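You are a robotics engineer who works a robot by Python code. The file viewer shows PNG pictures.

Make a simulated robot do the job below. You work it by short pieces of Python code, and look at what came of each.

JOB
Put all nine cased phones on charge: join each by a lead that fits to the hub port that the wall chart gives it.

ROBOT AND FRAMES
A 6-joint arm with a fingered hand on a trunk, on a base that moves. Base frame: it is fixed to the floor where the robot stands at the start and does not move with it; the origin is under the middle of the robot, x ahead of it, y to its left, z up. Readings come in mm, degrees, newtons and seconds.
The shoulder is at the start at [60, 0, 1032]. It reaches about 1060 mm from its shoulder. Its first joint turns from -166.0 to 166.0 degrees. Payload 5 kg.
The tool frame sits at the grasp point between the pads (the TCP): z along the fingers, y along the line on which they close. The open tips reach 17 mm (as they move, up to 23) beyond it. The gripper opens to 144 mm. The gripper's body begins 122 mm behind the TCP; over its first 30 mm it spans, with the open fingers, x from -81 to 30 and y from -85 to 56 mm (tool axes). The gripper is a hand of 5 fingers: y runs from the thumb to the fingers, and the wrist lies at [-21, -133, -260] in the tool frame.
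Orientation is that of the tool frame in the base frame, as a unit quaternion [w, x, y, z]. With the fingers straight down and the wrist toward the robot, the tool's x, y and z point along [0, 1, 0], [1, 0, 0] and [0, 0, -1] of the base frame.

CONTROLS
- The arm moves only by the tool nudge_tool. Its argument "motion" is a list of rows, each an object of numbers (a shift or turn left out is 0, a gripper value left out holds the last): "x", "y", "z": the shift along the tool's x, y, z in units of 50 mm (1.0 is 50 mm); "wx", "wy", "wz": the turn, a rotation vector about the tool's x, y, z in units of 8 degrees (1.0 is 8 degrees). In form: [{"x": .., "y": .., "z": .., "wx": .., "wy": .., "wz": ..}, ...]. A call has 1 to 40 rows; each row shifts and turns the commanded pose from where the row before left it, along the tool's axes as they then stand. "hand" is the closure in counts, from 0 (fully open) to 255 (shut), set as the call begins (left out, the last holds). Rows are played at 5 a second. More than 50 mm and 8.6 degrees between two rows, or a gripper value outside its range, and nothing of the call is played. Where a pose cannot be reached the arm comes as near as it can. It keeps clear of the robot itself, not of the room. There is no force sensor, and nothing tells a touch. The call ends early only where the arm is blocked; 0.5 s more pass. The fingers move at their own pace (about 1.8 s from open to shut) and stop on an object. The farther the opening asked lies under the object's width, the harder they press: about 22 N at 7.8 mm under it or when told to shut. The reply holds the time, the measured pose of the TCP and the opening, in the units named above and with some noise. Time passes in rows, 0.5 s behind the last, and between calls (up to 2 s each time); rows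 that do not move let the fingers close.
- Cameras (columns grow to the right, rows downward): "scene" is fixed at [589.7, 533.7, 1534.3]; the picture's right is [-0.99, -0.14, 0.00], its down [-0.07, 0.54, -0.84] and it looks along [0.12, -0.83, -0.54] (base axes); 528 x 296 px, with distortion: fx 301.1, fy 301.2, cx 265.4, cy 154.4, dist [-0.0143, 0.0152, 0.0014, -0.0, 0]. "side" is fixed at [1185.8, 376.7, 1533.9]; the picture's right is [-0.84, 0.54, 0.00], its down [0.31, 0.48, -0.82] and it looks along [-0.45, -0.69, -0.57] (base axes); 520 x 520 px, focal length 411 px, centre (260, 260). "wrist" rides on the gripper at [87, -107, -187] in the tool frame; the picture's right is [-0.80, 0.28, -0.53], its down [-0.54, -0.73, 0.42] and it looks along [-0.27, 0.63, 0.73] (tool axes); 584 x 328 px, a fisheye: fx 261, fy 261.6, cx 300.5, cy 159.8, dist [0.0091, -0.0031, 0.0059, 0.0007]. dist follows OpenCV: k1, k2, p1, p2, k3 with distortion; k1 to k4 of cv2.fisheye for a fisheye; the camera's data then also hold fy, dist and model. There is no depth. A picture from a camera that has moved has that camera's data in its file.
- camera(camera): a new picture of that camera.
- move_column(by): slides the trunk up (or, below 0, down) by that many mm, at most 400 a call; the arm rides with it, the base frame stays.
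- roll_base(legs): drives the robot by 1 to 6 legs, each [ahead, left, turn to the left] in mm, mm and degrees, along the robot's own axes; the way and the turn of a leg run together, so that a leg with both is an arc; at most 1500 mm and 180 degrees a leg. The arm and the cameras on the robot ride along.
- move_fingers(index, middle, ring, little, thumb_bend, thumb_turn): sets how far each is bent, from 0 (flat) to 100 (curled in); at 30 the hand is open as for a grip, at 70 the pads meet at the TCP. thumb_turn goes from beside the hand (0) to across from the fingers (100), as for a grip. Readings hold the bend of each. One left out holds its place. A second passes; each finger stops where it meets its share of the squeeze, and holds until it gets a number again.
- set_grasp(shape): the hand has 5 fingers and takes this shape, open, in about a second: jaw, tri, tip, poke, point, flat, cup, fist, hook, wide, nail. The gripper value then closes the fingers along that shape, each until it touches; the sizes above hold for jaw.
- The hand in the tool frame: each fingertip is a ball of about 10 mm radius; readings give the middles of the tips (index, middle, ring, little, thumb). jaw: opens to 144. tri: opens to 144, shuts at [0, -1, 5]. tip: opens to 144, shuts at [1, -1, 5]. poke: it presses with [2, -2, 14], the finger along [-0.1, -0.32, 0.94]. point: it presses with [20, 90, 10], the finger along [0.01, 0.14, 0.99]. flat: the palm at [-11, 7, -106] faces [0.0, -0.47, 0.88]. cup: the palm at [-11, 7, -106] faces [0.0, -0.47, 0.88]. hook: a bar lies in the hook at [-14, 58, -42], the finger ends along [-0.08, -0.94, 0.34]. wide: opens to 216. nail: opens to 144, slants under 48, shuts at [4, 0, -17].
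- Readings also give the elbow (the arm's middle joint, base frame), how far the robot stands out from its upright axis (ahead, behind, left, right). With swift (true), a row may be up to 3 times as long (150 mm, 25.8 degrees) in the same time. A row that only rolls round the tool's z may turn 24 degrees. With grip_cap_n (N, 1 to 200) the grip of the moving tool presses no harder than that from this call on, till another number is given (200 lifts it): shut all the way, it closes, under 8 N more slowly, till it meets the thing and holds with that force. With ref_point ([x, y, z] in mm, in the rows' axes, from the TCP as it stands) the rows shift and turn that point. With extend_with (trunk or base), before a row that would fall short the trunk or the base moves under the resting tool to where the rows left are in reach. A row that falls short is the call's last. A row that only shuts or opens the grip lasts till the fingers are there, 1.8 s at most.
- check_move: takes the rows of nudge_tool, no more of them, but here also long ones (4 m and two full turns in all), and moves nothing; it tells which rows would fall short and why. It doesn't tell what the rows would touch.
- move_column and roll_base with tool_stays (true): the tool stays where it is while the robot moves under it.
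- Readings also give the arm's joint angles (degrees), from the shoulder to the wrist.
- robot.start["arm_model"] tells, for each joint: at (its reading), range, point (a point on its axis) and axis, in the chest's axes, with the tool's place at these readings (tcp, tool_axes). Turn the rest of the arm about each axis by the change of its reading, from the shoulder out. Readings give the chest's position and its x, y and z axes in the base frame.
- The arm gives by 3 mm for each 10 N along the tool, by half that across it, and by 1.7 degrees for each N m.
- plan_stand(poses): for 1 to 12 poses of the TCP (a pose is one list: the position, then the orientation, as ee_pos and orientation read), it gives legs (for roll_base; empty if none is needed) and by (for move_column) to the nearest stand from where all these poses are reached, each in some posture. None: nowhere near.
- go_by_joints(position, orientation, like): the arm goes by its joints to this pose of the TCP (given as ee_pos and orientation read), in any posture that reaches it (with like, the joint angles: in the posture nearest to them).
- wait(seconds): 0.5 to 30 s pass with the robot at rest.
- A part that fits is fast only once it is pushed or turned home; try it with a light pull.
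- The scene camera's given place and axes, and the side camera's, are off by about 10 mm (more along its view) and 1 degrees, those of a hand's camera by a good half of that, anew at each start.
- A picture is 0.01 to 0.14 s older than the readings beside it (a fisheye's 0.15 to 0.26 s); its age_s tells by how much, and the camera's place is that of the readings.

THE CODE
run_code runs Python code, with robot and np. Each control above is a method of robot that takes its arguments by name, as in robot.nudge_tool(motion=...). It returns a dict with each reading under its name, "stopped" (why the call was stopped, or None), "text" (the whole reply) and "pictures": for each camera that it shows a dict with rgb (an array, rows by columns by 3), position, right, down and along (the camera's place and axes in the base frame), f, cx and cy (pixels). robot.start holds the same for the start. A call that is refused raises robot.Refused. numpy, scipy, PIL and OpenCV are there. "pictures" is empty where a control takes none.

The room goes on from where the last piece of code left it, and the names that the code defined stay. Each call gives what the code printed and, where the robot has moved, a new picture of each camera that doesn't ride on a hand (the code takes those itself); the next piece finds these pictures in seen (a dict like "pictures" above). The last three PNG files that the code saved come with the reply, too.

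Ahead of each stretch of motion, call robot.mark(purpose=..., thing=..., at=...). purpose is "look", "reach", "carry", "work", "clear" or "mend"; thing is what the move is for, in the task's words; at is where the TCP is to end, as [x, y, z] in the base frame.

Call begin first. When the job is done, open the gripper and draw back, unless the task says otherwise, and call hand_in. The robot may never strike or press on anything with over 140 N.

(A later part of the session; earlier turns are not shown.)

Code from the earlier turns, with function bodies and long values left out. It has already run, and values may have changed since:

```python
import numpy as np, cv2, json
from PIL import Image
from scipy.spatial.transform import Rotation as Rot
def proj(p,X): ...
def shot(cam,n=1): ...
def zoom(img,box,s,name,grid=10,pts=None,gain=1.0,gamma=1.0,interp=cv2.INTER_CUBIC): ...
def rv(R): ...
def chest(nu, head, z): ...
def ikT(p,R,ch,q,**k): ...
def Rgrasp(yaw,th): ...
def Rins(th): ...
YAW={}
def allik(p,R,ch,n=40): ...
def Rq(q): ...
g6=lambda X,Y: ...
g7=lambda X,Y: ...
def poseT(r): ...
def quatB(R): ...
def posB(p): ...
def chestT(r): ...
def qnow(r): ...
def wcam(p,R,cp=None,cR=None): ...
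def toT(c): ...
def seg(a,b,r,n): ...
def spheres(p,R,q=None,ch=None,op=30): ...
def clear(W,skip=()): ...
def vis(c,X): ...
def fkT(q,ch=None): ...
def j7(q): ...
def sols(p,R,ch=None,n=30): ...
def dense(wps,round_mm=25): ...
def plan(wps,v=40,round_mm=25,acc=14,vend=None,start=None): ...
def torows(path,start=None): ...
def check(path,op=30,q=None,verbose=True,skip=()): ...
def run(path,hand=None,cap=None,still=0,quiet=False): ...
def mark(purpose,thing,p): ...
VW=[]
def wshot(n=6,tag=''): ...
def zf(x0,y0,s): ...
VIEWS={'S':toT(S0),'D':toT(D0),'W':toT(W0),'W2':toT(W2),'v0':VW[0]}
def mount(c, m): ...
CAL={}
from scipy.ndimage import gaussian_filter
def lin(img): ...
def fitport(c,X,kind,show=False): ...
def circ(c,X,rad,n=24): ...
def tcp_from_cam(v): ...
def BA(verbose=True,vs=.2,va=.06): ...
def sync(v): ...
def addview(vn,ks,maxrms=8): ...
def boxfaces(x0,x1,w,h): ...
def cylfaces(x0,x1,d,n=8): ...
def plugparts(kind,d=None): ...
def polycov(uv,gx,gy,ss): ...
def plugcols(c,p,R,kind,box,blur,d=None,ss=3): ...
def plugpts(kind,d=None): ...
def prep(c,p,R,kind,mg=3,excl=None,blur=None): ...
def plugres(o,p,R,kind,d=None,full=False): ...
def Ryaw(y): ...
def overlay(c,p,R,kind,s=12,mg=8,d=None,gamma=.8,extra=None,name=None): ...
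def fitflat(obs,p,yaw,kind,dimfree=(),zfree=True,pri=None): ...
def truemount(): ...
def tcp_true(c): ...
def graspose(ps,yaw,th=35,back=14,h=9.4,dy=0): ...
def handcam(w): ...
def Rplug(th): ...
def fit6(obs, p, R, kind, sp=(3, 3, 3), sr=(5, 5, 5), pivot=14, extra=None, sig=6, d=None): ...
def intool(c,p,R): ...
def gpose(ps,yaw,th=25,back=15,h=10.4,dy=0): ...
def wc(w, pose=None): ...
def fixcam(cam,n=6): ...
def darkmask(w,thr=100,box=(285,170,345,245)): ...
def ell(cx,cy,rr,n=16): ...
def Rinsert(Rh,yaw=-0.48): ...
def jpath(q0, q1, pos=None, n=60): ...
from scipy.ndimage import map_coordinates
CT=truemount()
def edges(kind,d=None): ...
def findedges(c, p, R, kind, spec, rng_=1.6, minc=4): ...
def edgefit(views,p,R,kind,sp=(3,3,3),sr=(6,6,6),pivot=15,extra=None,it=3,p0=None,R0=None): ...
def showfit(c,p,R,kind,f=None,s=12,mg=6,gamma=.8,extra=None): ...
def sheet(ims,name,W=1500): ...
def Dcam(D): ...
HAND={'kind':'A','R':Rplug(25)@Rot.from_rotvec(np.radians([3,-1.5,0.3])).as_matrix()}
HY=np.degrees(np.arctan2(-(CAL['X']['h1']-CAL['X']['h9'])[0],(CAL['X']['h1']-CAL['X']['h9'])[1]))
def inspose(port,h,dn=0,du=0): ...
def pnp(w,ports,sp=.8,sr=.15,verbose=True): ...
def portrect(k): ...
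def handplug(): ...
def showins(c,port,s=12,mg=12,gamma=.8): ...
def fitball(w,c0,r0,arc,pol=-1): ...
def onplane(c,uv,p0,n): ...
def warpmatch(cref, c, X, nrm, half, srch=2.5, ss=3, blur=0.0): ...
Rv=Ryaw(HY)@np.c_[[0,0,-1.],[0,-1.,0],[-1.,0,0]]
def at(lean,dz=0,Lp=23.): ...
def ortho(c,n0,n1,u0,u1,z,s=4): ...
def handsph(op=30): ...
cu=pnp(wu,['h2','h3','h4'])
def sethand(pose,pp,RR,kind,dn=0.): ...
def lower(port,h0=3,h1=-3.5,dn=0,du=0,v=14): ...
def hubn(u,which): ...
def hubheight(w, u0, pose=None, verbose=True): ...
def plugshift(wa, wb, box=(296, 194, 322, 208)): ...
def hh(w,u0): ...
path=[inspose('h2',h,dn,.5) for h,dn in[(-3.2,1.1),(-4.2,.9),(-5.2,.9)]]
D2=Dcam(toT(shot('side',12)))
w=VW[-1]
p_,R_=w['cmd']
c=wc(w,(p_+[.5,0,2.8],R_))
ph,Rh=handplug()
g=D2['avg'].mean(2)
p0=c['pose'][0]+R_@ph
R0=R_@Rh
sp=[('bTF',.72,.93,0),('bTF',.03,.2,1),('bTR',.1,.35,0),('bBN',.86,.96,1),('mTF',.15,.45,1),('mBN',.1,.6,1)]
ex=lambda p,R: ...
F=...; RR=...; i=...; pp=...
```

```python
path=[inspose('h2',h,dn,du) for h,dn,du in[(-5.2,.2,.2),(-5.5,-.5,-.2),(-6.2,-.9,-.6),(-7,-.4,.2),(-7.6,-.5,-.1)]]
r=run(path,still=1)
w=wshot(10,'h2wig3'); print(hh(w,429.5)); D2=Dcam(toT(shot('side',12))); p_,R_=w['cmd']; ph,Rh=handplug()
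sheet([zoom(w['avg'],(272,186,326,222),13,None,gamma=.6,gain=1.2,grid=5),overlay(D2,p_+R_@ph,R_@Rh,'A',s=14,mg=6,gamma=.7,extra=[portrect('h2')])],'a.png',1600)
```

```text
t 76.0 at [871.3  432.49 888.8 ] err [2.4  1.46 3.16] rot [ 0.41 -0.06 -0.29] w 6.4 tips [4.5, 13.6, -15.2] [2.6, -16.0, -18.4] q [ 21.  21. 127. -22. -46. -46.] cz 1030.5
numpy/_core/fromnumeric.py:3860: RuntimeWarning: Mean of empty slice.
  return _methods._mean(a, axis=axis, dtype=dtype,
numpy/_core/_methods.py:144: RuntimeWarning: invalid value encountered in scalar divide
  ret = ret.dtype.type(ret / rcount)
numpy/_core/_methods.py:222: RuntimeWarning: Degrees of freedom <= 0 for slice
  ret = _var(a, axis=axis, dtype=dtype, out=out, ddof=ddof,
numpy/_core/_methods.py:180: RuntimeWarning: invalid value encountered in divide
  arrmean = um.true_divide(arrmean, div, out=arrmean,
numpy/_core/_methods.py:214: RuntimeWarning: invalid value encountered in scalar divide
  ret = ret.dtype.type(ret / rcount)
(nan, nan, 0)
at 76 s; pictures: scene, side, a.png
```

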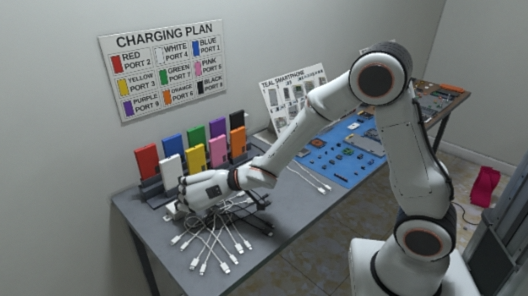

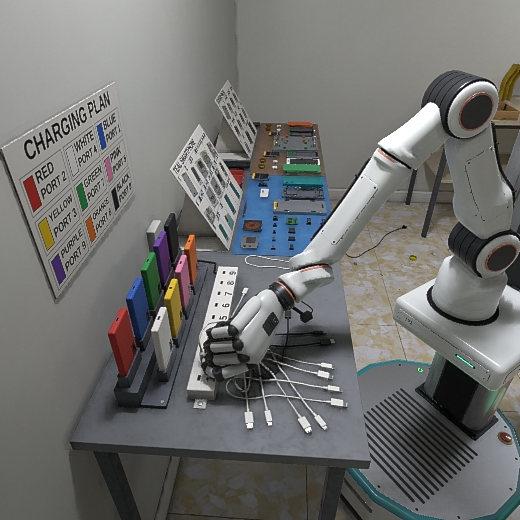

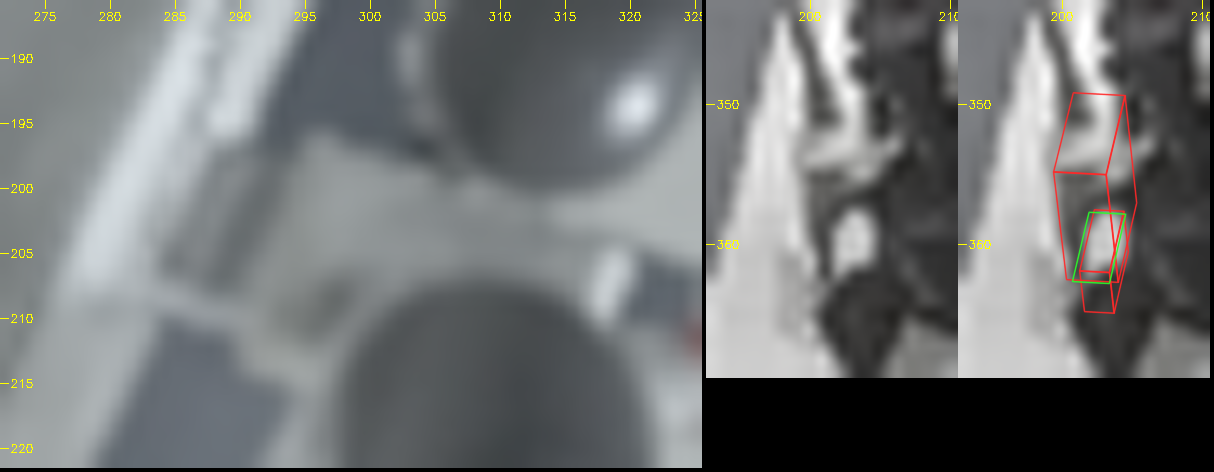

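```python
def hubheight(w,u0,pose=None,verbose=True):
    c=wc(w,pose or w['cmd']); g=w['avg'].mean(2); out=[]
    for u in list(u0+np.array([28,33,38,43,48,-2,-8,-14,-20])):
        zz=np.arange(-9,3.51,.1); uv=proj(c,[[hubn(u,'rear'),u,872+z] for z in zz]); pr=map_coordinates(g,uv.T[::-1],order=3); gr=pr[:-10]-pr[10:]; i=gr.argmax()
        out.append((round(u-u0),round(float(-zz[i+5]),1),round(gr[i])))
    if verbose: print(w['tag'],out)
    return out
print(hh(VW[-1],429.5))
ims=[]
for vn,k in[('v5','h9'),('v7','h9'),('v0','h1'),('v0','h2'),('v0','h3'),('v0','h4'),('v2','h8'),('v2','h2'),('v3','h5'),('v1','h3')]:
    X=CAL['X'][k]; im=ortho(CAL['C'][vn],X[0]-7,X[0]+7,X[1]-11,X[1]+11,872.,s=10)[0]; ims.append((255*(im/255.)**.55).astype(np.uint8))
for vn,k in[('D','A9'),('D','A8'),('D','A7'),('D','A3'),('W2','A3'),('W2','A4'),('S','A7'),('S','A6')]:
    u,v=proj(CAL['C'][vn],CAL['X'][k]+Ryaw(YAW[k])[:,0]*14-[0,0,3])[0]; ims.append(zoom(VIEWS[vn]['avg'],(u-8,v-7,u+9,v+9),13,None,grid=0))
sheet(ims,'a.png',1400)
```

```text
(4.7, 0.15, 7)
at 76 s; pictures: a.png
```

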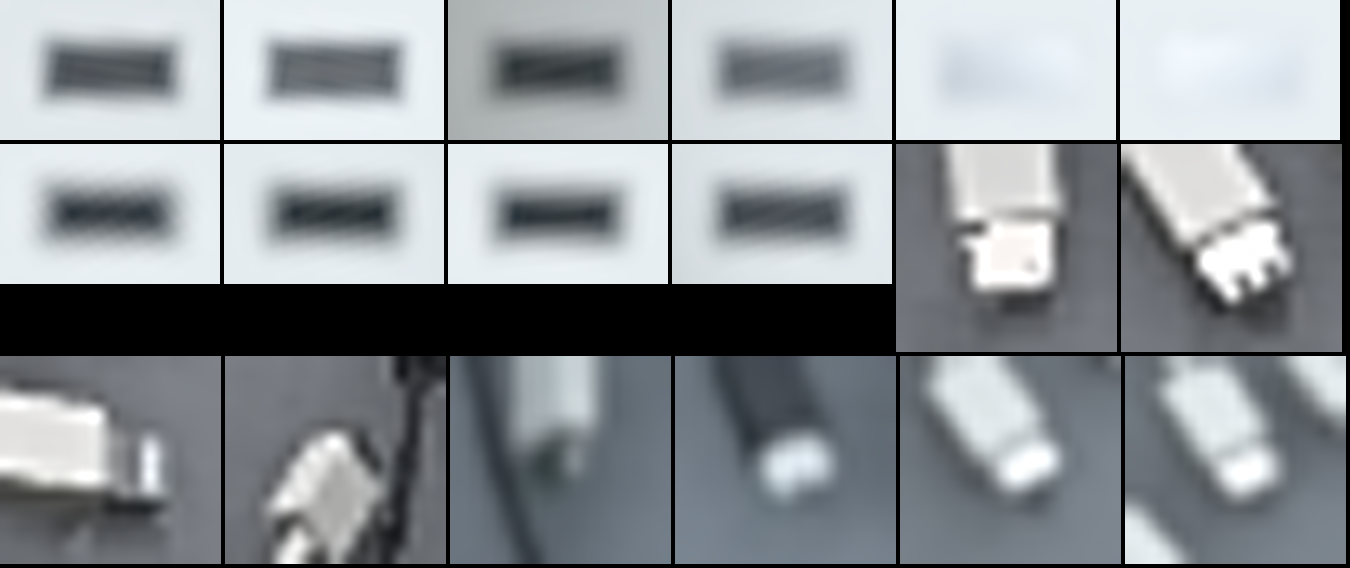

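```python
def inspose(port,h,dn=0,du=0,tw=0,lean=0,tilt=0):
    R=Rot.from_rotvec(np.radians([tilt,lean,tw])).as_matrix()@Rinsert(HAND['R'],HY); return CAL['X'][port]+[dn,du,h]-R@HAND['tip'],R
path=[inspose('h2',h,dn,du,tw) for h,dn,du,tw in[(-5.5,-.3,0,0),(-4.3,-.2,0,-1),(-4.3,-.2,-.4,-3),(-4.5,-.2,.3,-5),(-4.7,-.2,0,-6)]]
r=run(path,still=1)
w=wshot(10,'h2tw1'); print(hh(w,429.5))
sheet([zoom(w['avg'],(272,186,326,222),11,None,gamma=.6,gain=1.2,grid=5)],'a.png',1600)
```

```text
t 77.3 at [871.14 431.87 888.2 ] err [ 1.8   1.13 -0.34] rot [-0.08 -0.12 -0.38] w 6.3 tips [4.5, 13.6, -15.2] [3.2, -16.3, -16.9] q [ 17.  20. 128.  -9. -44. -55.] cz 1030.5
(1.9, 0.13, 8)
at 77 s; pictures: scene, side, a.png
```

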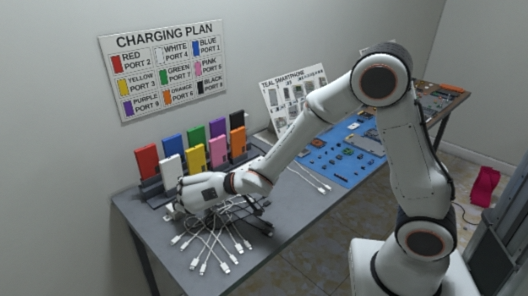

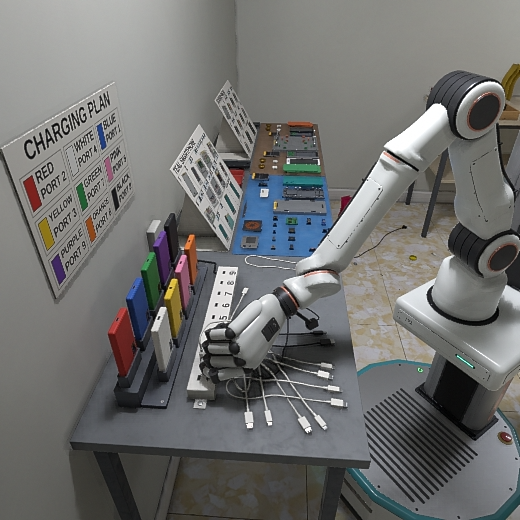

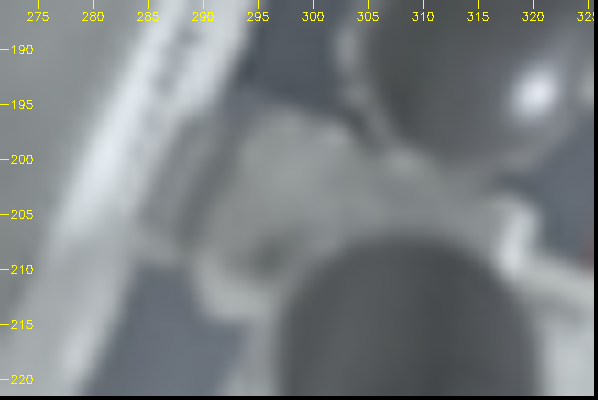

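```python
path=[inspose('h2',h,dn,du,tw) for h,dn,du,tw in[(-4.7,-.2,0,-3.5),(-4.7,-.2,0,-.5),(-4.7,-.2,-.4,2),(-4.7,-.2,.3,4.5),(-4.7,-.2,0,6.5)]]
r=run(path,still=1)
w=wshot(10,'h2tw2'); print(hh(w,429.5))
sheet([zoom(w['avg'],(272,186,326,222),11,None,gamma=.6,gain=1.2,grid=5)],'a.png',1600)
```

```text
t 78.6 at [871.22 432.43 888.5 ] err [ 2.23  0.91 -0.04] rot [ 0.15 -0.16 -0.48] w 6.5 tips [4.5, 13.6, -15.2] [3.3, -16.7, -17.6] q [ 24.  22. 125. -34. -50. -39.] cz 1030.5
(2.25, 0.11, 6)
at 79 s; pictures: scene, side, a.png
```

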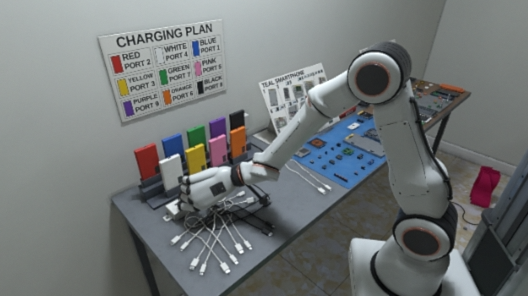

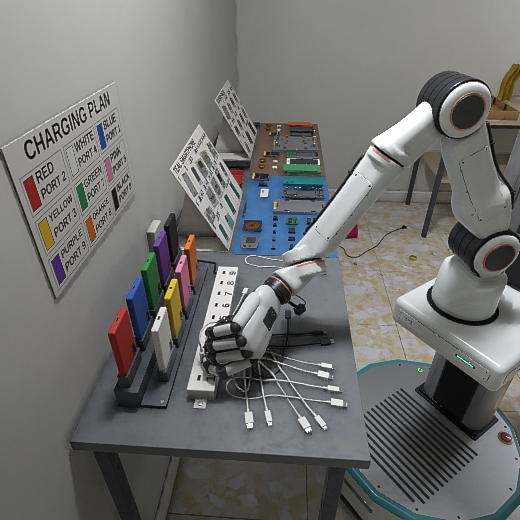

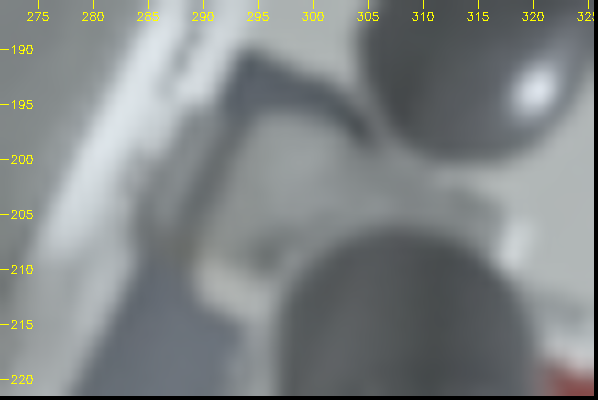

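```python
def rearz(w,dz):
    c=wc(w,(w['cmd'][0]+[0,0,dz],w['cmd'][1])); g=gaussian_filter(w['avg'].mean(2),.3); out=[]
    p_,R_=c['pose']; Rh=Rplug(24); base=np.array([12.,-2.,0.])
    for y in(-5,-3.5,-2):
        xs=np.arange(-34,-17,.05); X=base+np.c_[xs,0*xs+y,0*xs+3.9]@Rh.T; uv=proj(CT,X); pr=map_coordinates(g,uv.T[::-1],order=3); gr=pr[20:]-pr[:-20]; gr=gr[::-1]*-1; i=(-(pr[20:]-pr[:-20])).argmax()+10
        out.append((p_+R_@X[i])[2])
    return np.array(out)
for t in['h2hover','h2try','h2try2','h2up','h2try3','h2push','h2up2','h2try4','h2wig','h2wig2','h2wig3','h2tw1','h2tw2']:
    w=[v for v in VW if v['tag']==t][-1]; d=hh(w,429.5)[0] if 'up' not in t else 0
    z=rearz(w,d); zh=rearz(w,0)-w['cmd'][0][2]; print(t,d,'rear edge above hub',(z-872).round(2),'in hand',zh.round(2))
```

```text
h2hover 0.1 rear edge above hub [39.71 39.95 39.94] in hand [11.32 11.57 11.56]
h2try 2.5 rear edge above hub [30.99 31.19 31.13] in hand [11.17 11.37 11.31]
h2try2 3.3 rear edge above hub [29.89 29.94 29.83] in hand [12.27 12.32 12.21]
h2up 0 rear edge above hub [69.89 69.74 69.73] in hand [12.07 11.92 11.91]
h2try3 1.1 rear edge above hub [29.3  29.42 29.34] in hand [12.01 12.13 12.04]
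h2push 0.7 rear edge above hub [28.05 27.66 27.58] in hand [18.15 17.77 17.69]
h2up2 0 rear edge above hub [66.99 67.11 67.37] in hand [8.77 8.88 9.15]
h2try4 2.7 rear edge above hub [29.62 29.67 29.97] in hand [9.18 9.23 9.53]
h2wig 0.9 rear edge above hub [29.82 30.02 29.87] in hand [ 9.88 10.08  9.93]
h2wig2 2.8 rear edge above hub [28.87 29.07 29.12] in hand [10.03 10.23 10.28]
h2wig3 4.7 rear edge above hub [28.52 28.67 28.92] in hand [10.18 10.33 10.58]
h2tw1 1.9 rear edge above hub [28.62 28.82 29.17] in hand [10.18 10.38 10.73]
h2tw2 2.25 rear edge above hub [28.97 29.12 29.22] in hand [10.18 10.33 10.43]
at 79 s; pictures: none, as the robot has not moved
```

```python
wU=[v for v in VW if v['tag']=='h2up'][-1]; cU=pnp(wU,['h1','h2','h3','h4']); wU2=[v for v in VW if v['tag']=='h2up2'][-1]
w=[v for v in VW if v['tag']=='h2wig3'][-1]; c=wc(w,(w['cmd'][0]+[0,0,4.7],w['cmd'][1]))
pl=lambda c,uv,n:onplane(c,uv,np.array([n,0,0.]),np.array([1.,0,0]))
for nm,uv,n in[('wpatch',(261.5,240.5),935),('ytop',(332,301),935),('ypatch',(219.5,308.5),935),('slotR',(240,250),931),('slotL',(264,194),931)]: print(nm,pl(cU,uv,n))
sheet([zoom(wU['avg'],(190,150,380,328),4,None,gamma=.7,grid=20),zoom(w['avg'],(220,150,410,328),4,None,gamma=.7,grid=20)],'a.png',1600)
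```

```text
pnp-cmd [-0.19 -0.79  1.5 ] [-0.15  0.17 -0.03] read-cmd [-0.29 -0.2   0.97] sd [0.35 0.14 0.11] {'h1': ([0.05, 0.1], 4), 'h2': ([-0.17, -0.08], 4), 'h3': ([0.06, -0.07], 7), 'h4': ([-0.01, 0.08], 3)}
wpatch [935.   415.48 900.03]
ytop [935.   374.43 992.08]
ypatch [935.   328.7  886.49]
slotR [931.   394.66 882.96]
slotL [931.   471.33 882.14]
at 79 s; pictures: a.png
```

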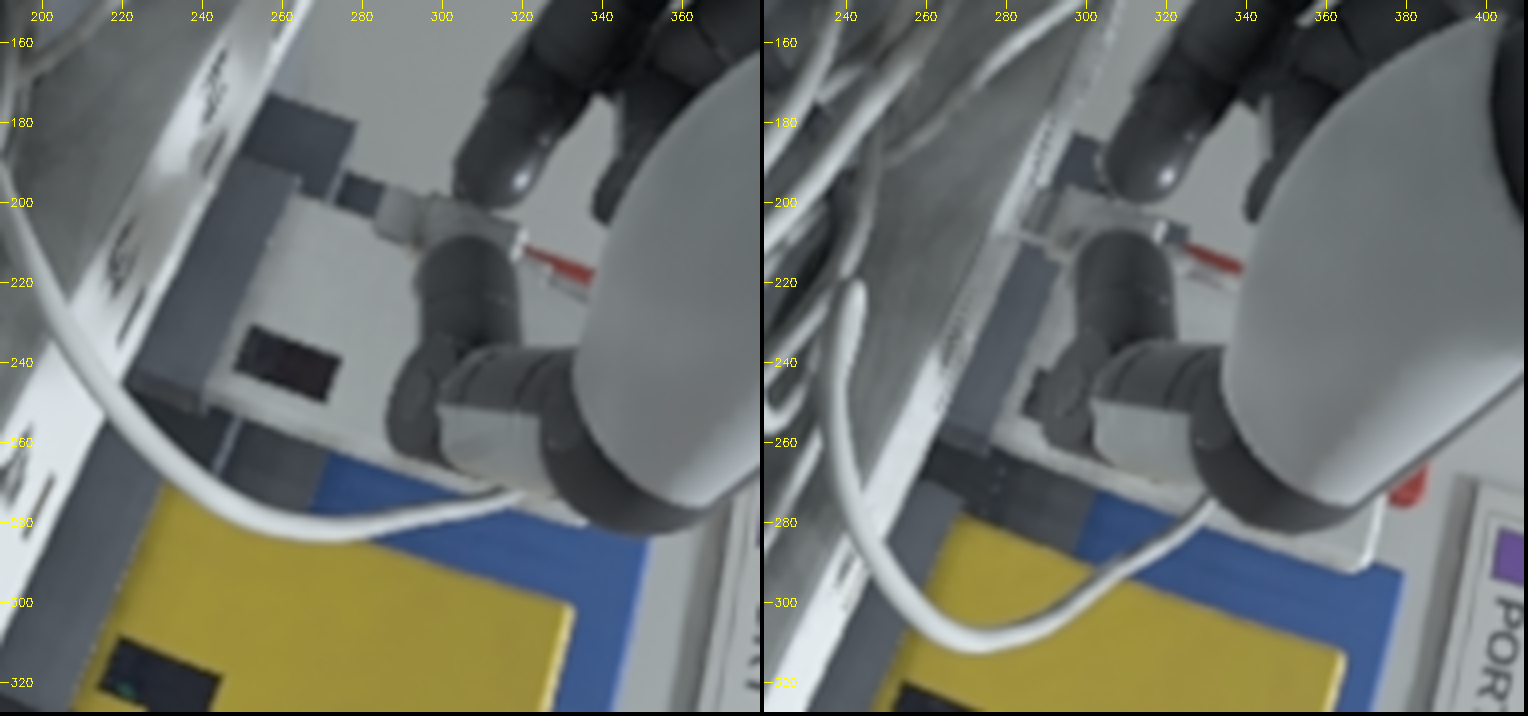

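```python
def vedge(c,n,u0,zs,chan,sgn=-1,rng_=5):
    A=c['avg']; g={'yellow':(A[...,0]+A[...,1])/2-A[...,2],'red':A[...,0]-(A[...,1]+A[...,2])/2,'gray':A.mean(2)}[chan]; out=[]
    for z in zs:
        us=np.arange(u0-rng_,u0+rng_,.05); uv=proj(c,np.c_[0*us+n,us,0*us+z]); pr=map_coordinates(g,uv.T[::-1],order=3); gr=(pr[24:]-pr[:-24])*sgn; i=gr.argmax(); out.append((us[i+12],gr[i]))
    return np.array(out)
print(pl(cU,(330,213.5),997))
for t in['h2up','h2hover','h2try','h2try2','h2try3','h2push','h2up2','h2try4','h2wig','h2wig2','h2wig3','h2tw1','h2tw2']:
    w=[v for v in VW if v['tag']==t][-1]; d=hh(w,429.5)[0] if 'up' not in t else 0
    c=cU if t=='h2up' else (cu if t=='h2up2' else wc(w,(w['cmd'][0]+[0,0,d],w['cmd'][1])))
    y=vedge(c,936,376,[888,894,900,960,970,980],'yellow'); zs=np.arange(905,995,6.); rr=vedge(c,997,515,zs,'red',rng_=7); ok=rr[:,1]>18
    print(t,'yellow',y[:,0].round(1),'red',[(int(z),round(float(a),1)) for z,a in zip(zs[ok],rr[ok,0])])
```

```text
[997.   517.85 975.65]
h2up yellow [371.6 371.6 371.6 375.2 375.4 375.3] red []
h2hover yellow [376.  376.  375.8 375.5 375.7 375.5] red []
h2try yellow [375.8 375.8 375.8 375.6 375.4 375.5] red []
h2try2 yellow [376.1 376.5 376.3 376.1 375.9 375.8] red []
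h2try3 yellow [374.9 375.  375.  374.8 374.8 374.6] red []
h2push yellow [374.9 375.2 375.1 374.6 374.7 374.5] red []
h2up2 yellow [376.3 375.7 375.7 375.6 375.5 375.5] red []
h2try4 yellow [375.5 375.4 375.4 375.8 375.7 375.7] red []
h2wig yellow [375.9 376.1 376.1 376.2 376.2 376.4] red []
h2wig2 yellow [375.7 376.1 376.1 376.2 376.2 376.4] red []
h2wig3 yellow [375.1 375.2 375.1 375.4 375.5 375.6] red []
h2tw1 yellow [375.2 375.8 375.8 375.6 375.8 375.6] red []
h2tw2 yellow [377.2 377.4 377.6 377.3 377.3 377.3] red []
at 79 s; pictures: none, as the robot has not moved
```

```python
def state(tag,u0=429.5):
    w=wshot(8,tag); d=hh(w,u0)[0]; z=rearz(w,d); y=vedge(wc(w,(w['cmd'][0]+[0,0,d],w['cmd'][1])),936,376,[888,894,900,960,970,980],'yellow')
    print(tag,'arm',d,'depth',(31.8-(z-872)).round(2),'in hand',(z-d-w['cmd'][0][2]).round(2),'lat',round(375.5-np.median(y[:,0]),2)); return w
path=[inspose('h2',h,dn,du,tw) for h,dn,du,tw in[(-4.2,-.2,0,4),(-3.5,-.2,0,1),(-2,-.2,0,-1),(0,-.2,0,-1),(1.5,-.2,0,-1)]]
r=run(path,still=1)
w=state('h2pull'); D2=Dcam(toT(shot('side',12))); p_,R_=w['cmd']; ph,Rh=handplug()
sheet([zoom(w['avg'],(272,186,326,222),13,None,gamma=.6,gain=1.2,grid=5),overlay(D2,p_+R_@ph,R_@Rh,'A',s=14,mg=6,gamma=.7,extra=[portrect('h2')])],'a.png',1600)
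```

```text
t 79.9 at [871.4  430.55 893.9 ] err [ 2.17 -0.51 -0.84] rot [ 0.03  0.28 -0.45] w 6.3 tips [4.5, 13.6, -15.2] [3.7, -16.2, -18.2] q [ 20.  20. 127. -21. -44. -48.] cz 1030.5
h2pull arm -1.0 depth [ 0.08 -0.07  0.23] in hand [ 9.98 10.13  9.83] lat -0.4
at 80 s; pictures: scene, side, a.png
```

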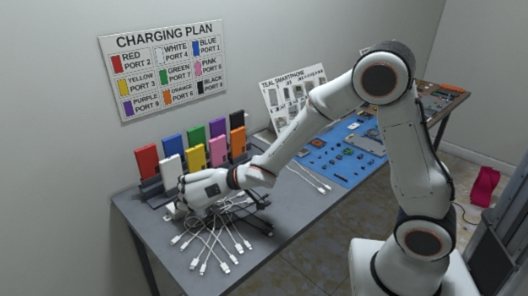

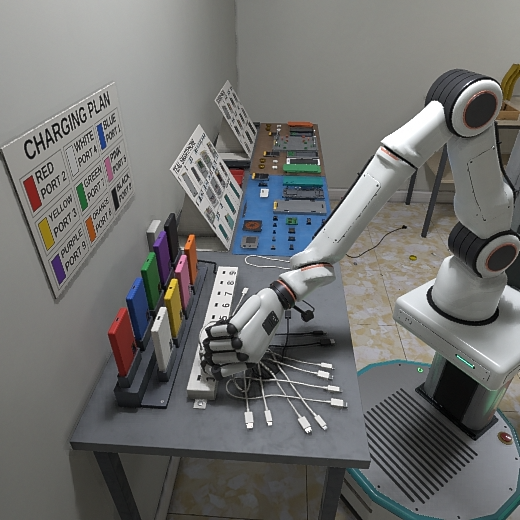

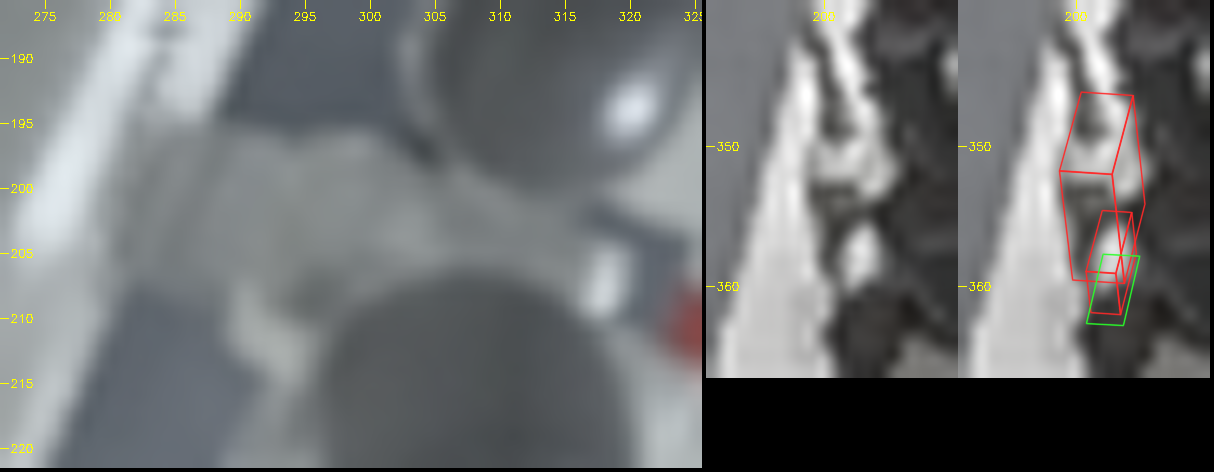

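```python
def peck(port,dn,du,top=2.5,deep=-6.,**k):
    path=[inspose(port,top,dn,du,**k)]*2+[inspose(port,h,dn,du,**k) for h in np.linspace(top,deep,5)[1:]]
    return run(path,still=1,quiet=True)
def look(w,port='h2'):
    D2=Dcam(toT(shot('side',10))); p_,R_=w['cmd']; ph,Rh=handplug()
    sheet([zoom(w['avg'],(272,186,326,222),11,None,gamma=.6,gain=1.2,grid=5),overlay(D2,p_+R_@ph,R_@Rh,HAND['kind'],s=14,mg=5,gamma=.7,extra=[portrect(port)])],'a.png',1600)
peck('h2',1.0,1.2); w=state('pk1'); look(w)
```

```text
pk1 arm 5.9 depth [0.58 0.38 0.13] in hand [10.08 10.28 10.53] lat -0.0
at 81 s; pictures: scene, side, a.png
```

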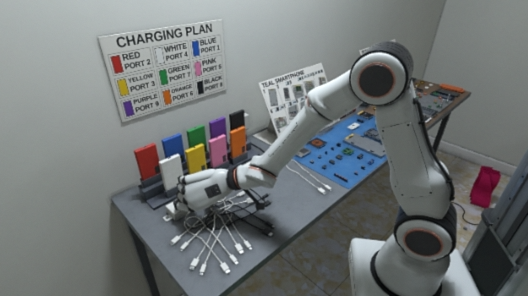

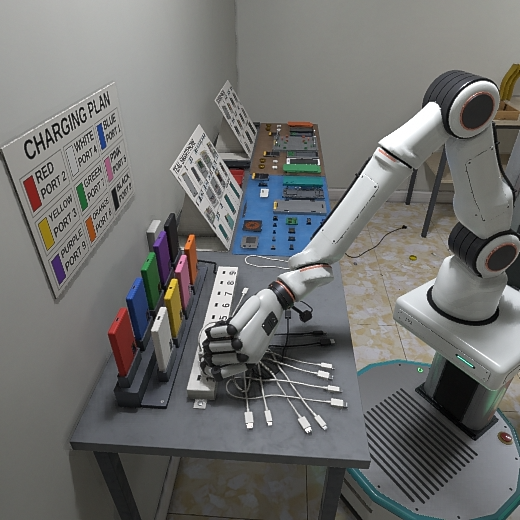

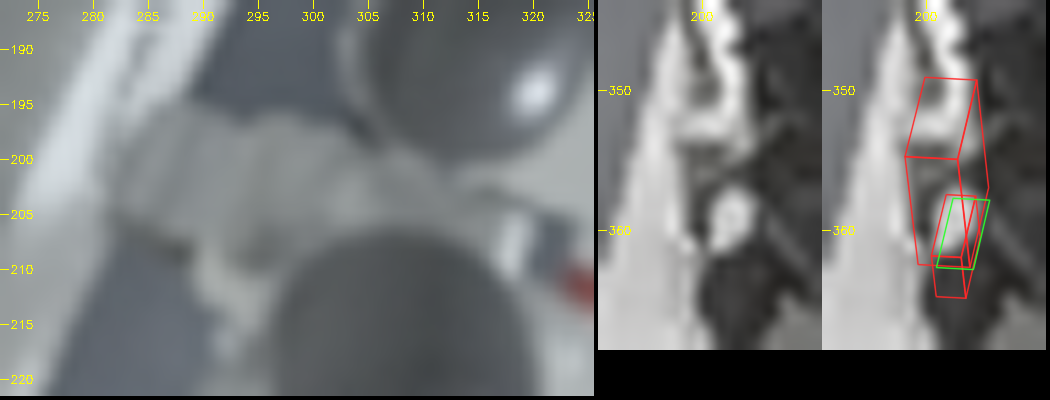

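```python
path=[inspose('h2',h,dn,du) for h,dn,du in[(-2,1,1.2),(2.5,1,1.2),(2.5,-.3,-.2),(2.5,-.3,-.2),(0,-.2,0),(-2.5,-.2,0),(-4.5,-.2,0)]]
run(path,still=1,quiet=True); w=state('pk2')
```

```text
pk2 arm 3.0 depth [1.88 1.73 1.53] in hand [10.18 10.33 10.53] lat -0.75
at 83 s; pictures: scene, side
```

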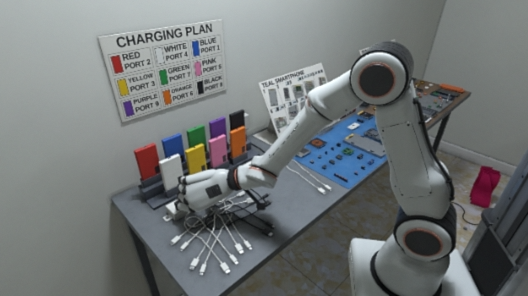

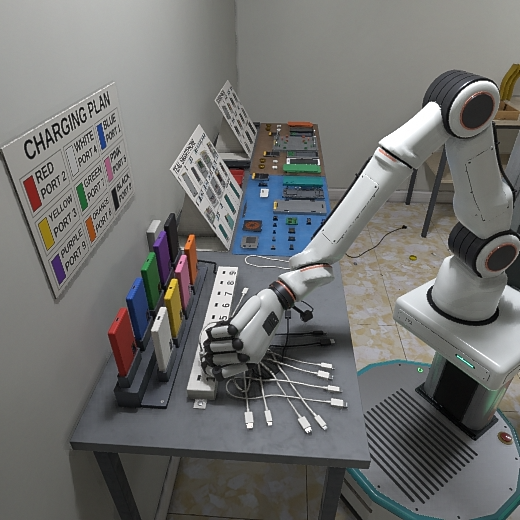

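```python
path=[inspose('h2',h,dn,du) for h,dn,du in[(-1.5,-.2,0),(1.8,-.6,0),(1.8,-1.5,0),(1.8,-1.5,0),(0,-1.4,0),(-2.5,-1.4,0),(-5,-1.4,0)]]
run(path,still=1,quiet=True); w=state('pk3'); look(w)
```

```text
pk3 arm 2.7 depth [2.78 2.68 2.28] in hand [10.08 10.18 10.58] lat -0.38
at 85 s; pictures: scene, side, a.png
```

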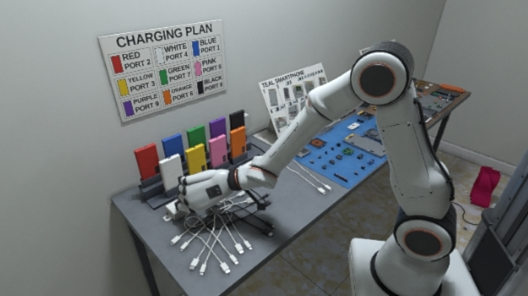

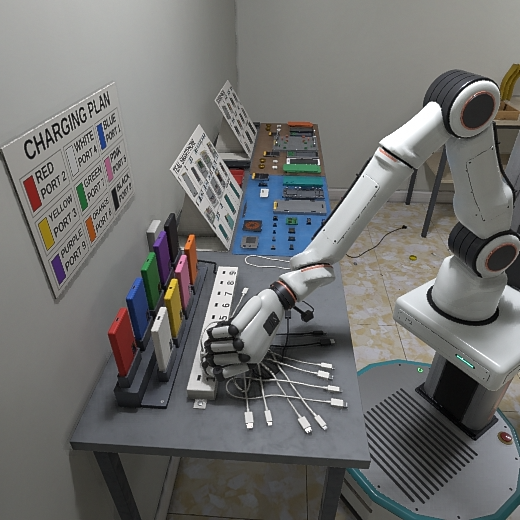

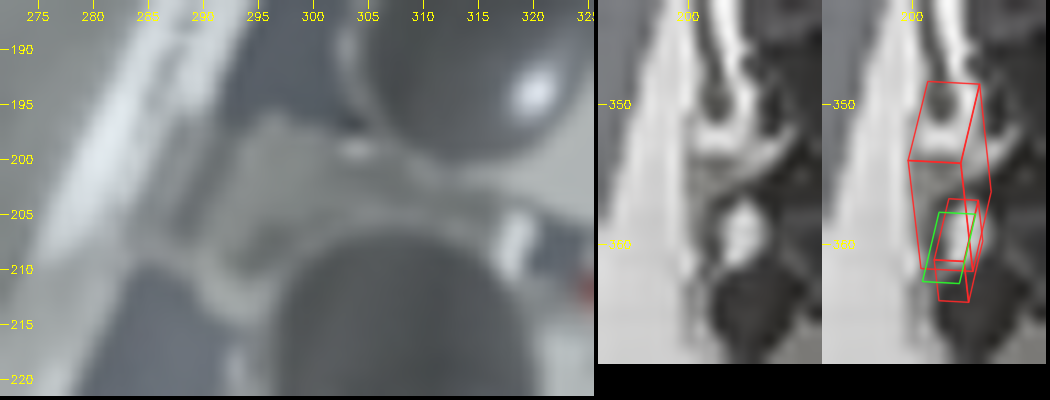

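```python
path=[inspose('h2',h,dn,du) for h,dn,du in[(-2,-1.2,0),(0,-1.1,.6),(0,-1.0,1.7),(0,-1.0,1.7),(-2,-1,1.6),(-4,-1,1.6),(-6,-1,1.6)]]
run(path,still=1,quiet=True); w=state('pk4'); look(w)
```

```text
pk4 arm 5.6 depth [0.78 0.58 0.33] in hand [10.18 10.38 10.63] lat -0.35
at 87 s; pictures: scene, side, a.png
```

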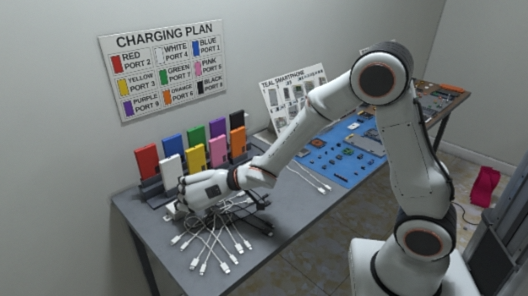

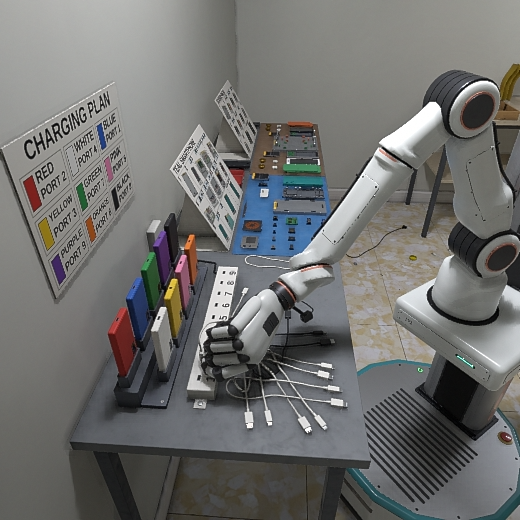

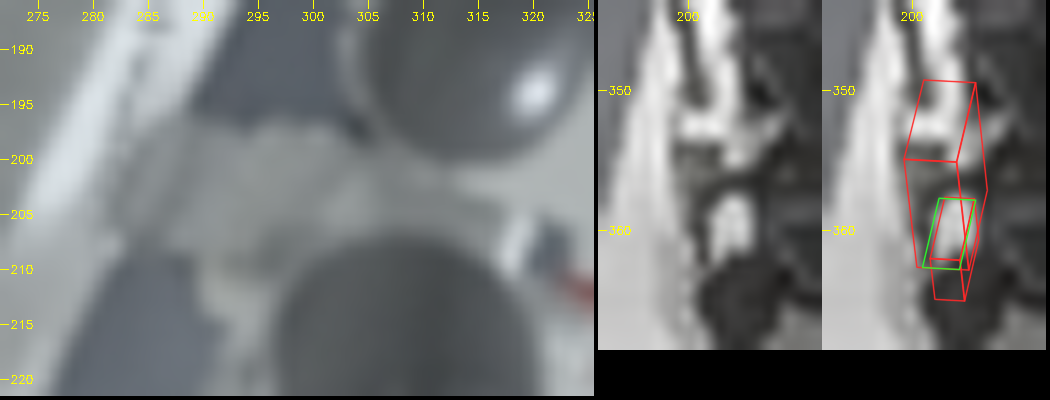

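```python
path=[inspose('h2',h,dn,du) for h,dn,du in[(-2,-1,1.6),(1.8,-1,1.),(1.8,-1.2,-1.5),(1.8,-1.2,-1.5),(-.5,-1.2,-1.4),(-3,-1.2,-1.4),(-5.5,-1.2,-1.4)]]
run(path,still=1,quiet=True); w=state('pk5'); look(w)
```

```text
pk5 arm 3.4 depth [1.63 1.48 1.28] in hand [11.03 11.18 11.38] lat -0.0
at 88 s; pictures: scene, side, a.png
```

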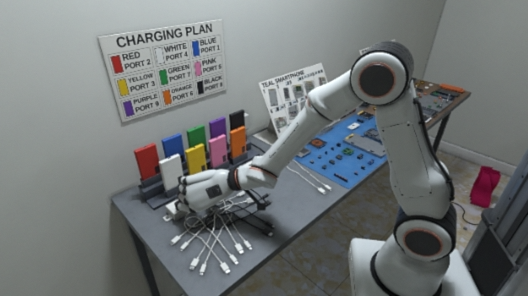

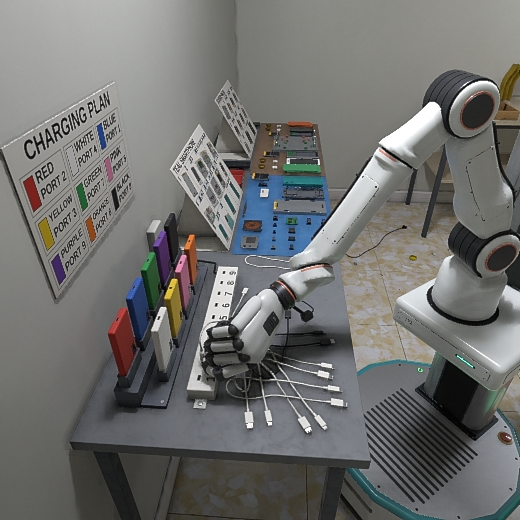

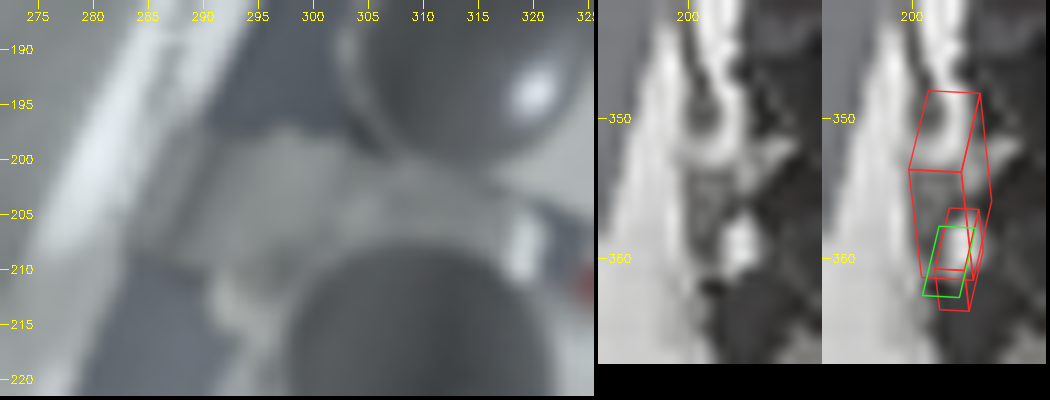

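```python
def tiplat(w,dz,h=(3.2,5.2)):
    # far and near silhouette edges of the metal, as offsets (mm) across the line of sight from the port's middle, h mm over the hub
    c=wc(w,(w['cmd'][0]+[0,0,dz],w['cmd'][1])); A=w['avg']; g=A.mean(2)+1.5*(A[...,1]-A[...,2]); X0=CAL['X']['h2']; los=X0-c['position']; los[2]=0; los/=np.linalg.norm(los); lat=np.array([-los[1],los[0],0])
    s=np.arange(-10,10,.05); pr=np.mean([map_coordinates(g,proj(c,X0+s[:,None]*lat+[0,0,z]).T[::-1],order=3) for z in np.linspace(*h,4)],0); gr=pr[20:]-pr[:-20]; sm=s[10:-10]
    i=np.argmax(gr*(sm<-3.5)*(sm>-9)); j=np.argmax(-gr*(sm>3.5)*(sm<9)); return sm[i],sm[j],gr[i],gr[j],lat
for t in['h2try','h2try2','h2try3','h2push','h2try4','h2wig','h2wig2','h2wig3','h2tw1','h2tw2','h2pull','pk1','pk2','pk3','pk4','pk5']:
    w=[v for v in VW if v['tag']==t][-1]; d=hh(w,429.5)[0]; z=rearz(w,d); y=375.5-np.median(vedge(wc(w,(w['cmd'][0]+[0,0,d],w['cmd'][1])),936,376,[888,894,900,960,970,980],'yellow')[:,0])
    a,b,ga,gb,lat=tiplat(w,d); print(f'{t:8s} depth {31.8-(z.mean()-872)-.4:5.2f} force {(d-1)/.175:5.1f} hand lat {y:5.2f} metal edges {a:5.2f} {b:5.2f} ({ga:.0f},{gb:.0f}) mid {(a+b)/2+y*.9:5.2f} width {b-a:5.2f}')
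print(lat)
```

```text
h2try    depth  0.30 force   8.6 hand lat -0.15 metal edges -7.10  6.00 (15,-19) mid -0.69 width 13.10
h2try2   depth  1.51 force  13.1 hand lat -0.58 metal edges -4.60  6.55 (13,-14) mid  0.46 width 11.15
h2try3   depth  2.05 force   0.6 hand lat  0.65 metal edges -4.70  6.30 (11,-13) mid  1.38 width 11.00
h2push   depth  3.64 force  -1.7 hand lat  0.72 metal edges -7.85  6.30 (6,-7) mid -0.12 width 14.15
h2try4   depth  1.65 force   9.7 hand lat -0.05 metal edges -6.65  6.35 (11,-13) mid -0.20 width 13.00
h2wig    depth  1.50 force  -0.6 hand lat -0.65 metal edges -5.95  6.95 (14,-7) mid -0.09 width 12.90
h2wig2   depth  2.38 force  10.3 hand lat -0.60 metal edges -6.00  7.05 (10,-10) mid -0.02 width 13.05
h2wig3   depth  2.70 force  21.1 hand lat  0.22 metal edges -6.50  6.35 (25,-9) mid  0.13 width 12.85
h2tw1    depth  2.53 force   5.1 hand lat -0.18 metal edges -5.90  7.05 (18,-6) mid  0.42 width 12.95
h2tw2    depth  2.30 force   7.1 hand lat -1.80 metal edges -5.55  7.65 (5,-7) mid -0.57 width 13.20
h2pull   depth -0.32 force -11.4 hand lat -0.40 metal edges -5.45  7.45 (11,-15) mid  0.64 width 12.90
pk1      depth -0.03 force  28.0 hand lat -0.00 metal edges -3.55  8.00 (11,-19) mid  2.22 width 11.55
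pk2      depth  1.32 force  11.4 hand lat -0.75 metal edges -5.75  7.35 (9,-13) mid  0.12 width 13.10
pk3      depth  2.18 force   9.7 hand lat -0.38 metal edges -5.60  7.30 (19,-9) mid  0.51 width 12.90
pk4      depth  0.17 force  26.3 hand lat -0.35 metal edges -4.80  8.35 (6,-15) mid  1.46 width 13.15
pk5      depth  1.07 force  13.7 hand lat -0.00 metal edges -6.15  5.05 (9,-9) mid -0.55 width 11.20
[-0.5   0.87  0.  ]
at 88 s; pictures: none, as the robot has not moved
```

```python
import inspect
w=wshot(6,'ctx2')
Image.fromarray(cv2.resize(w['rgb'].astype(np.uint8),None,fx=2.4,fy=2.4,interpolation=cv2.INTER_CUBIC)).save('w.png')
Dn=shot('side',6)
Image.fromarray(cv2.resize(Dn['rgb'].astype(np.uint8),None,fx=2.4,fy=2.4,interpolation=cv2.INTER_CUBIC)).save('d.png')
```

```text
at 88 s; pictures: w.png, d.png
```

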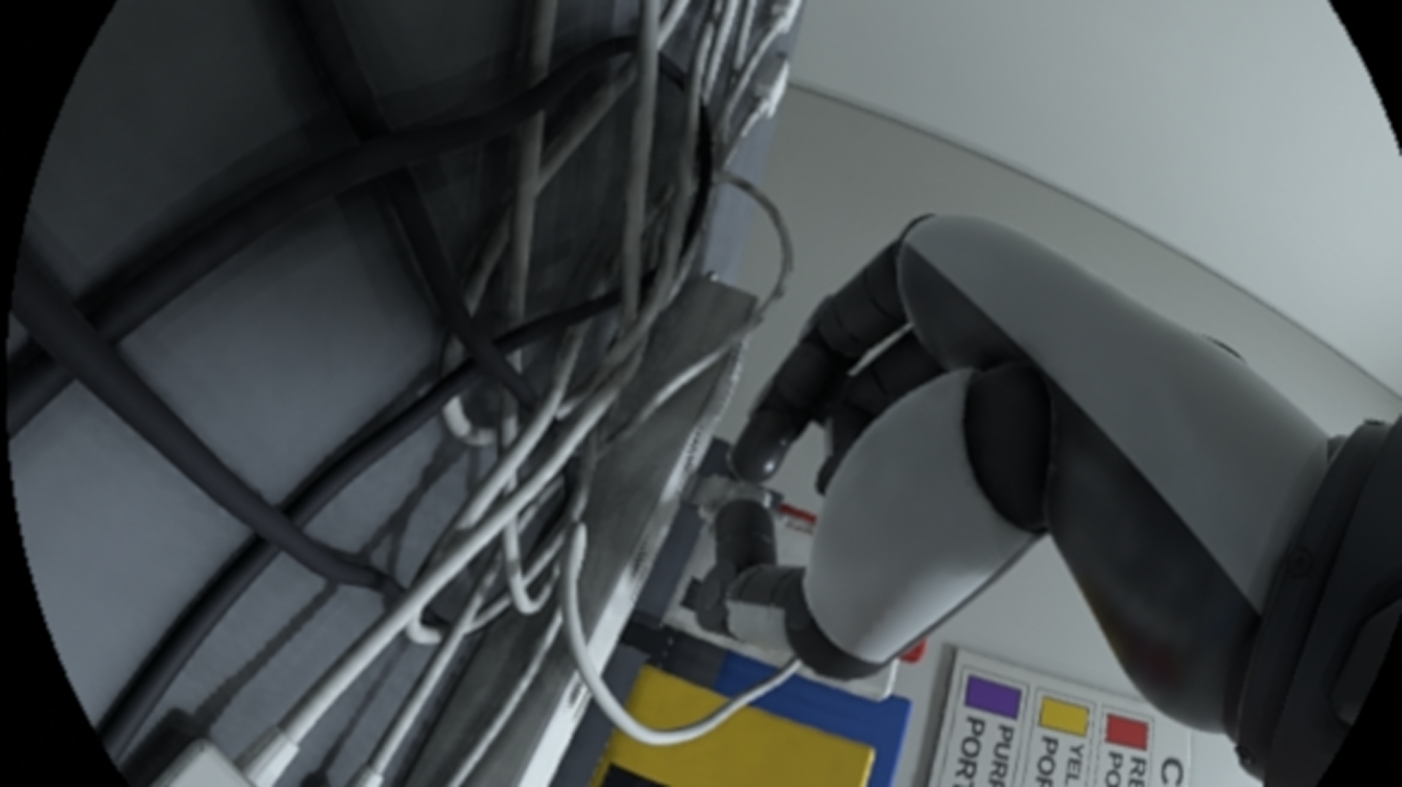

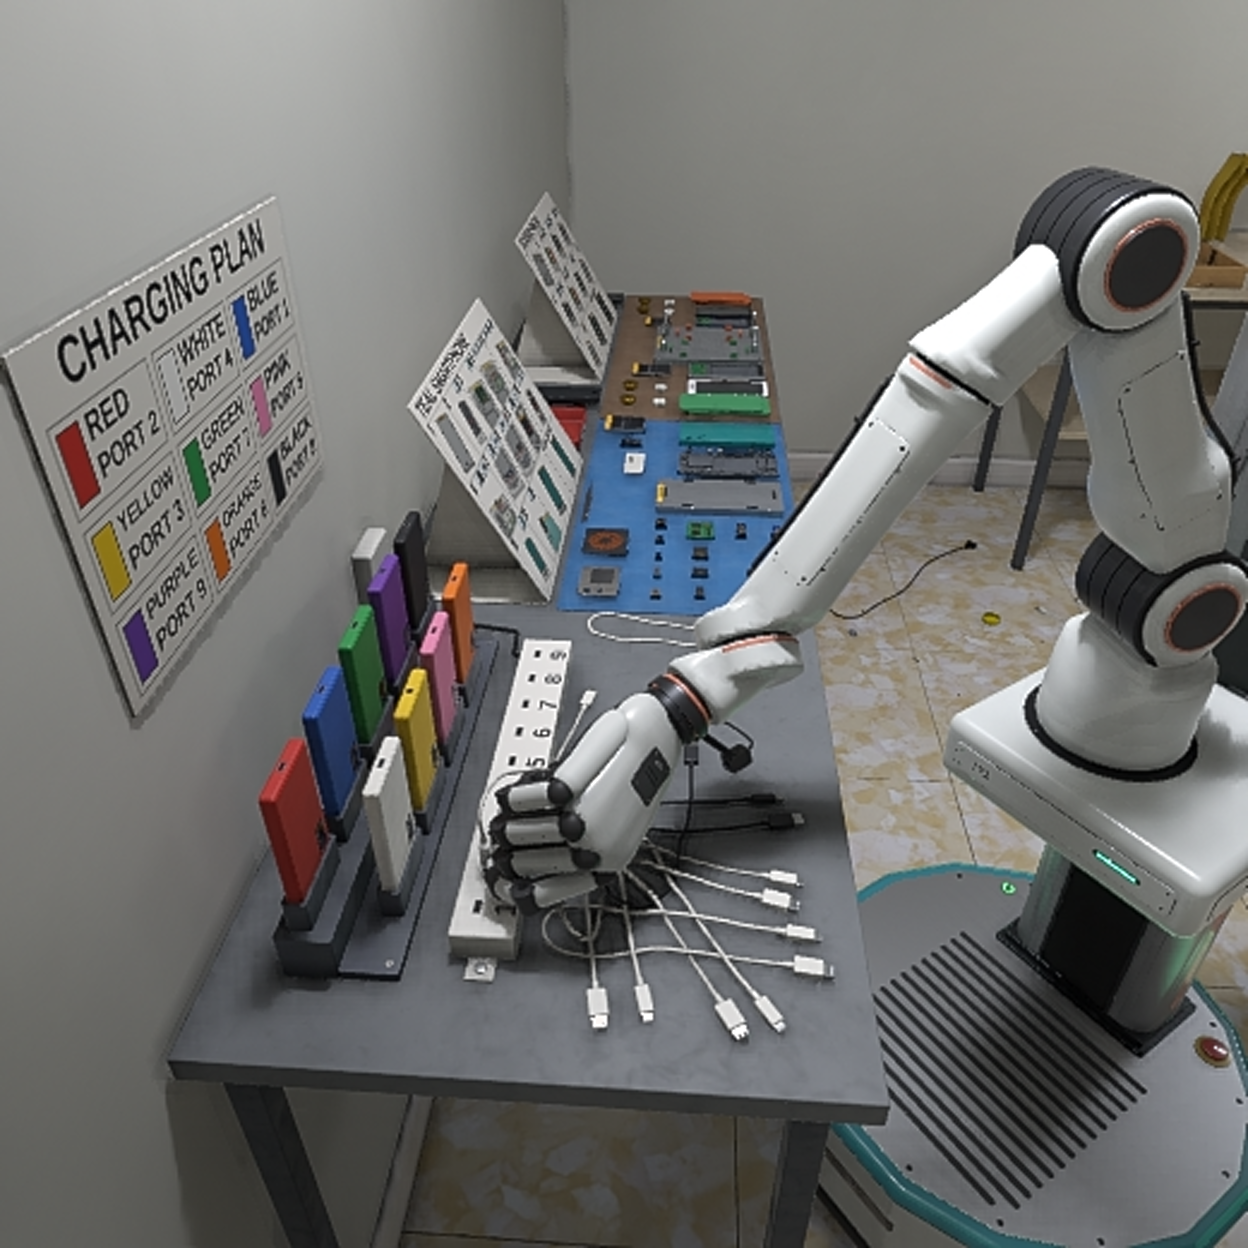

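```python
w=wshot(16,'ctx2b')
zoom(w['avg'],(275,175,345,245),14,'z1.png',gamma=.7)
Dn=shot('side',12)
zoom(Dn['avg'],(185,315,245,395),12,'z2.png',gamma=.8)
Sn=shot('scene',12)
c=fixcam('scene',12); uv=proj(c,CAL['X']['h2'][None])[0]; print(uv)
zoom(c['avg'],(int(uv[0])-40,int(uv[1])-40,int(uv[0])+40,int(uv[1])+30),12,'z3.png',gamma=.8)
```

```text
[188.42 197.09]
at 88 s; pictures: z1.png, z2.png, z3.png
```

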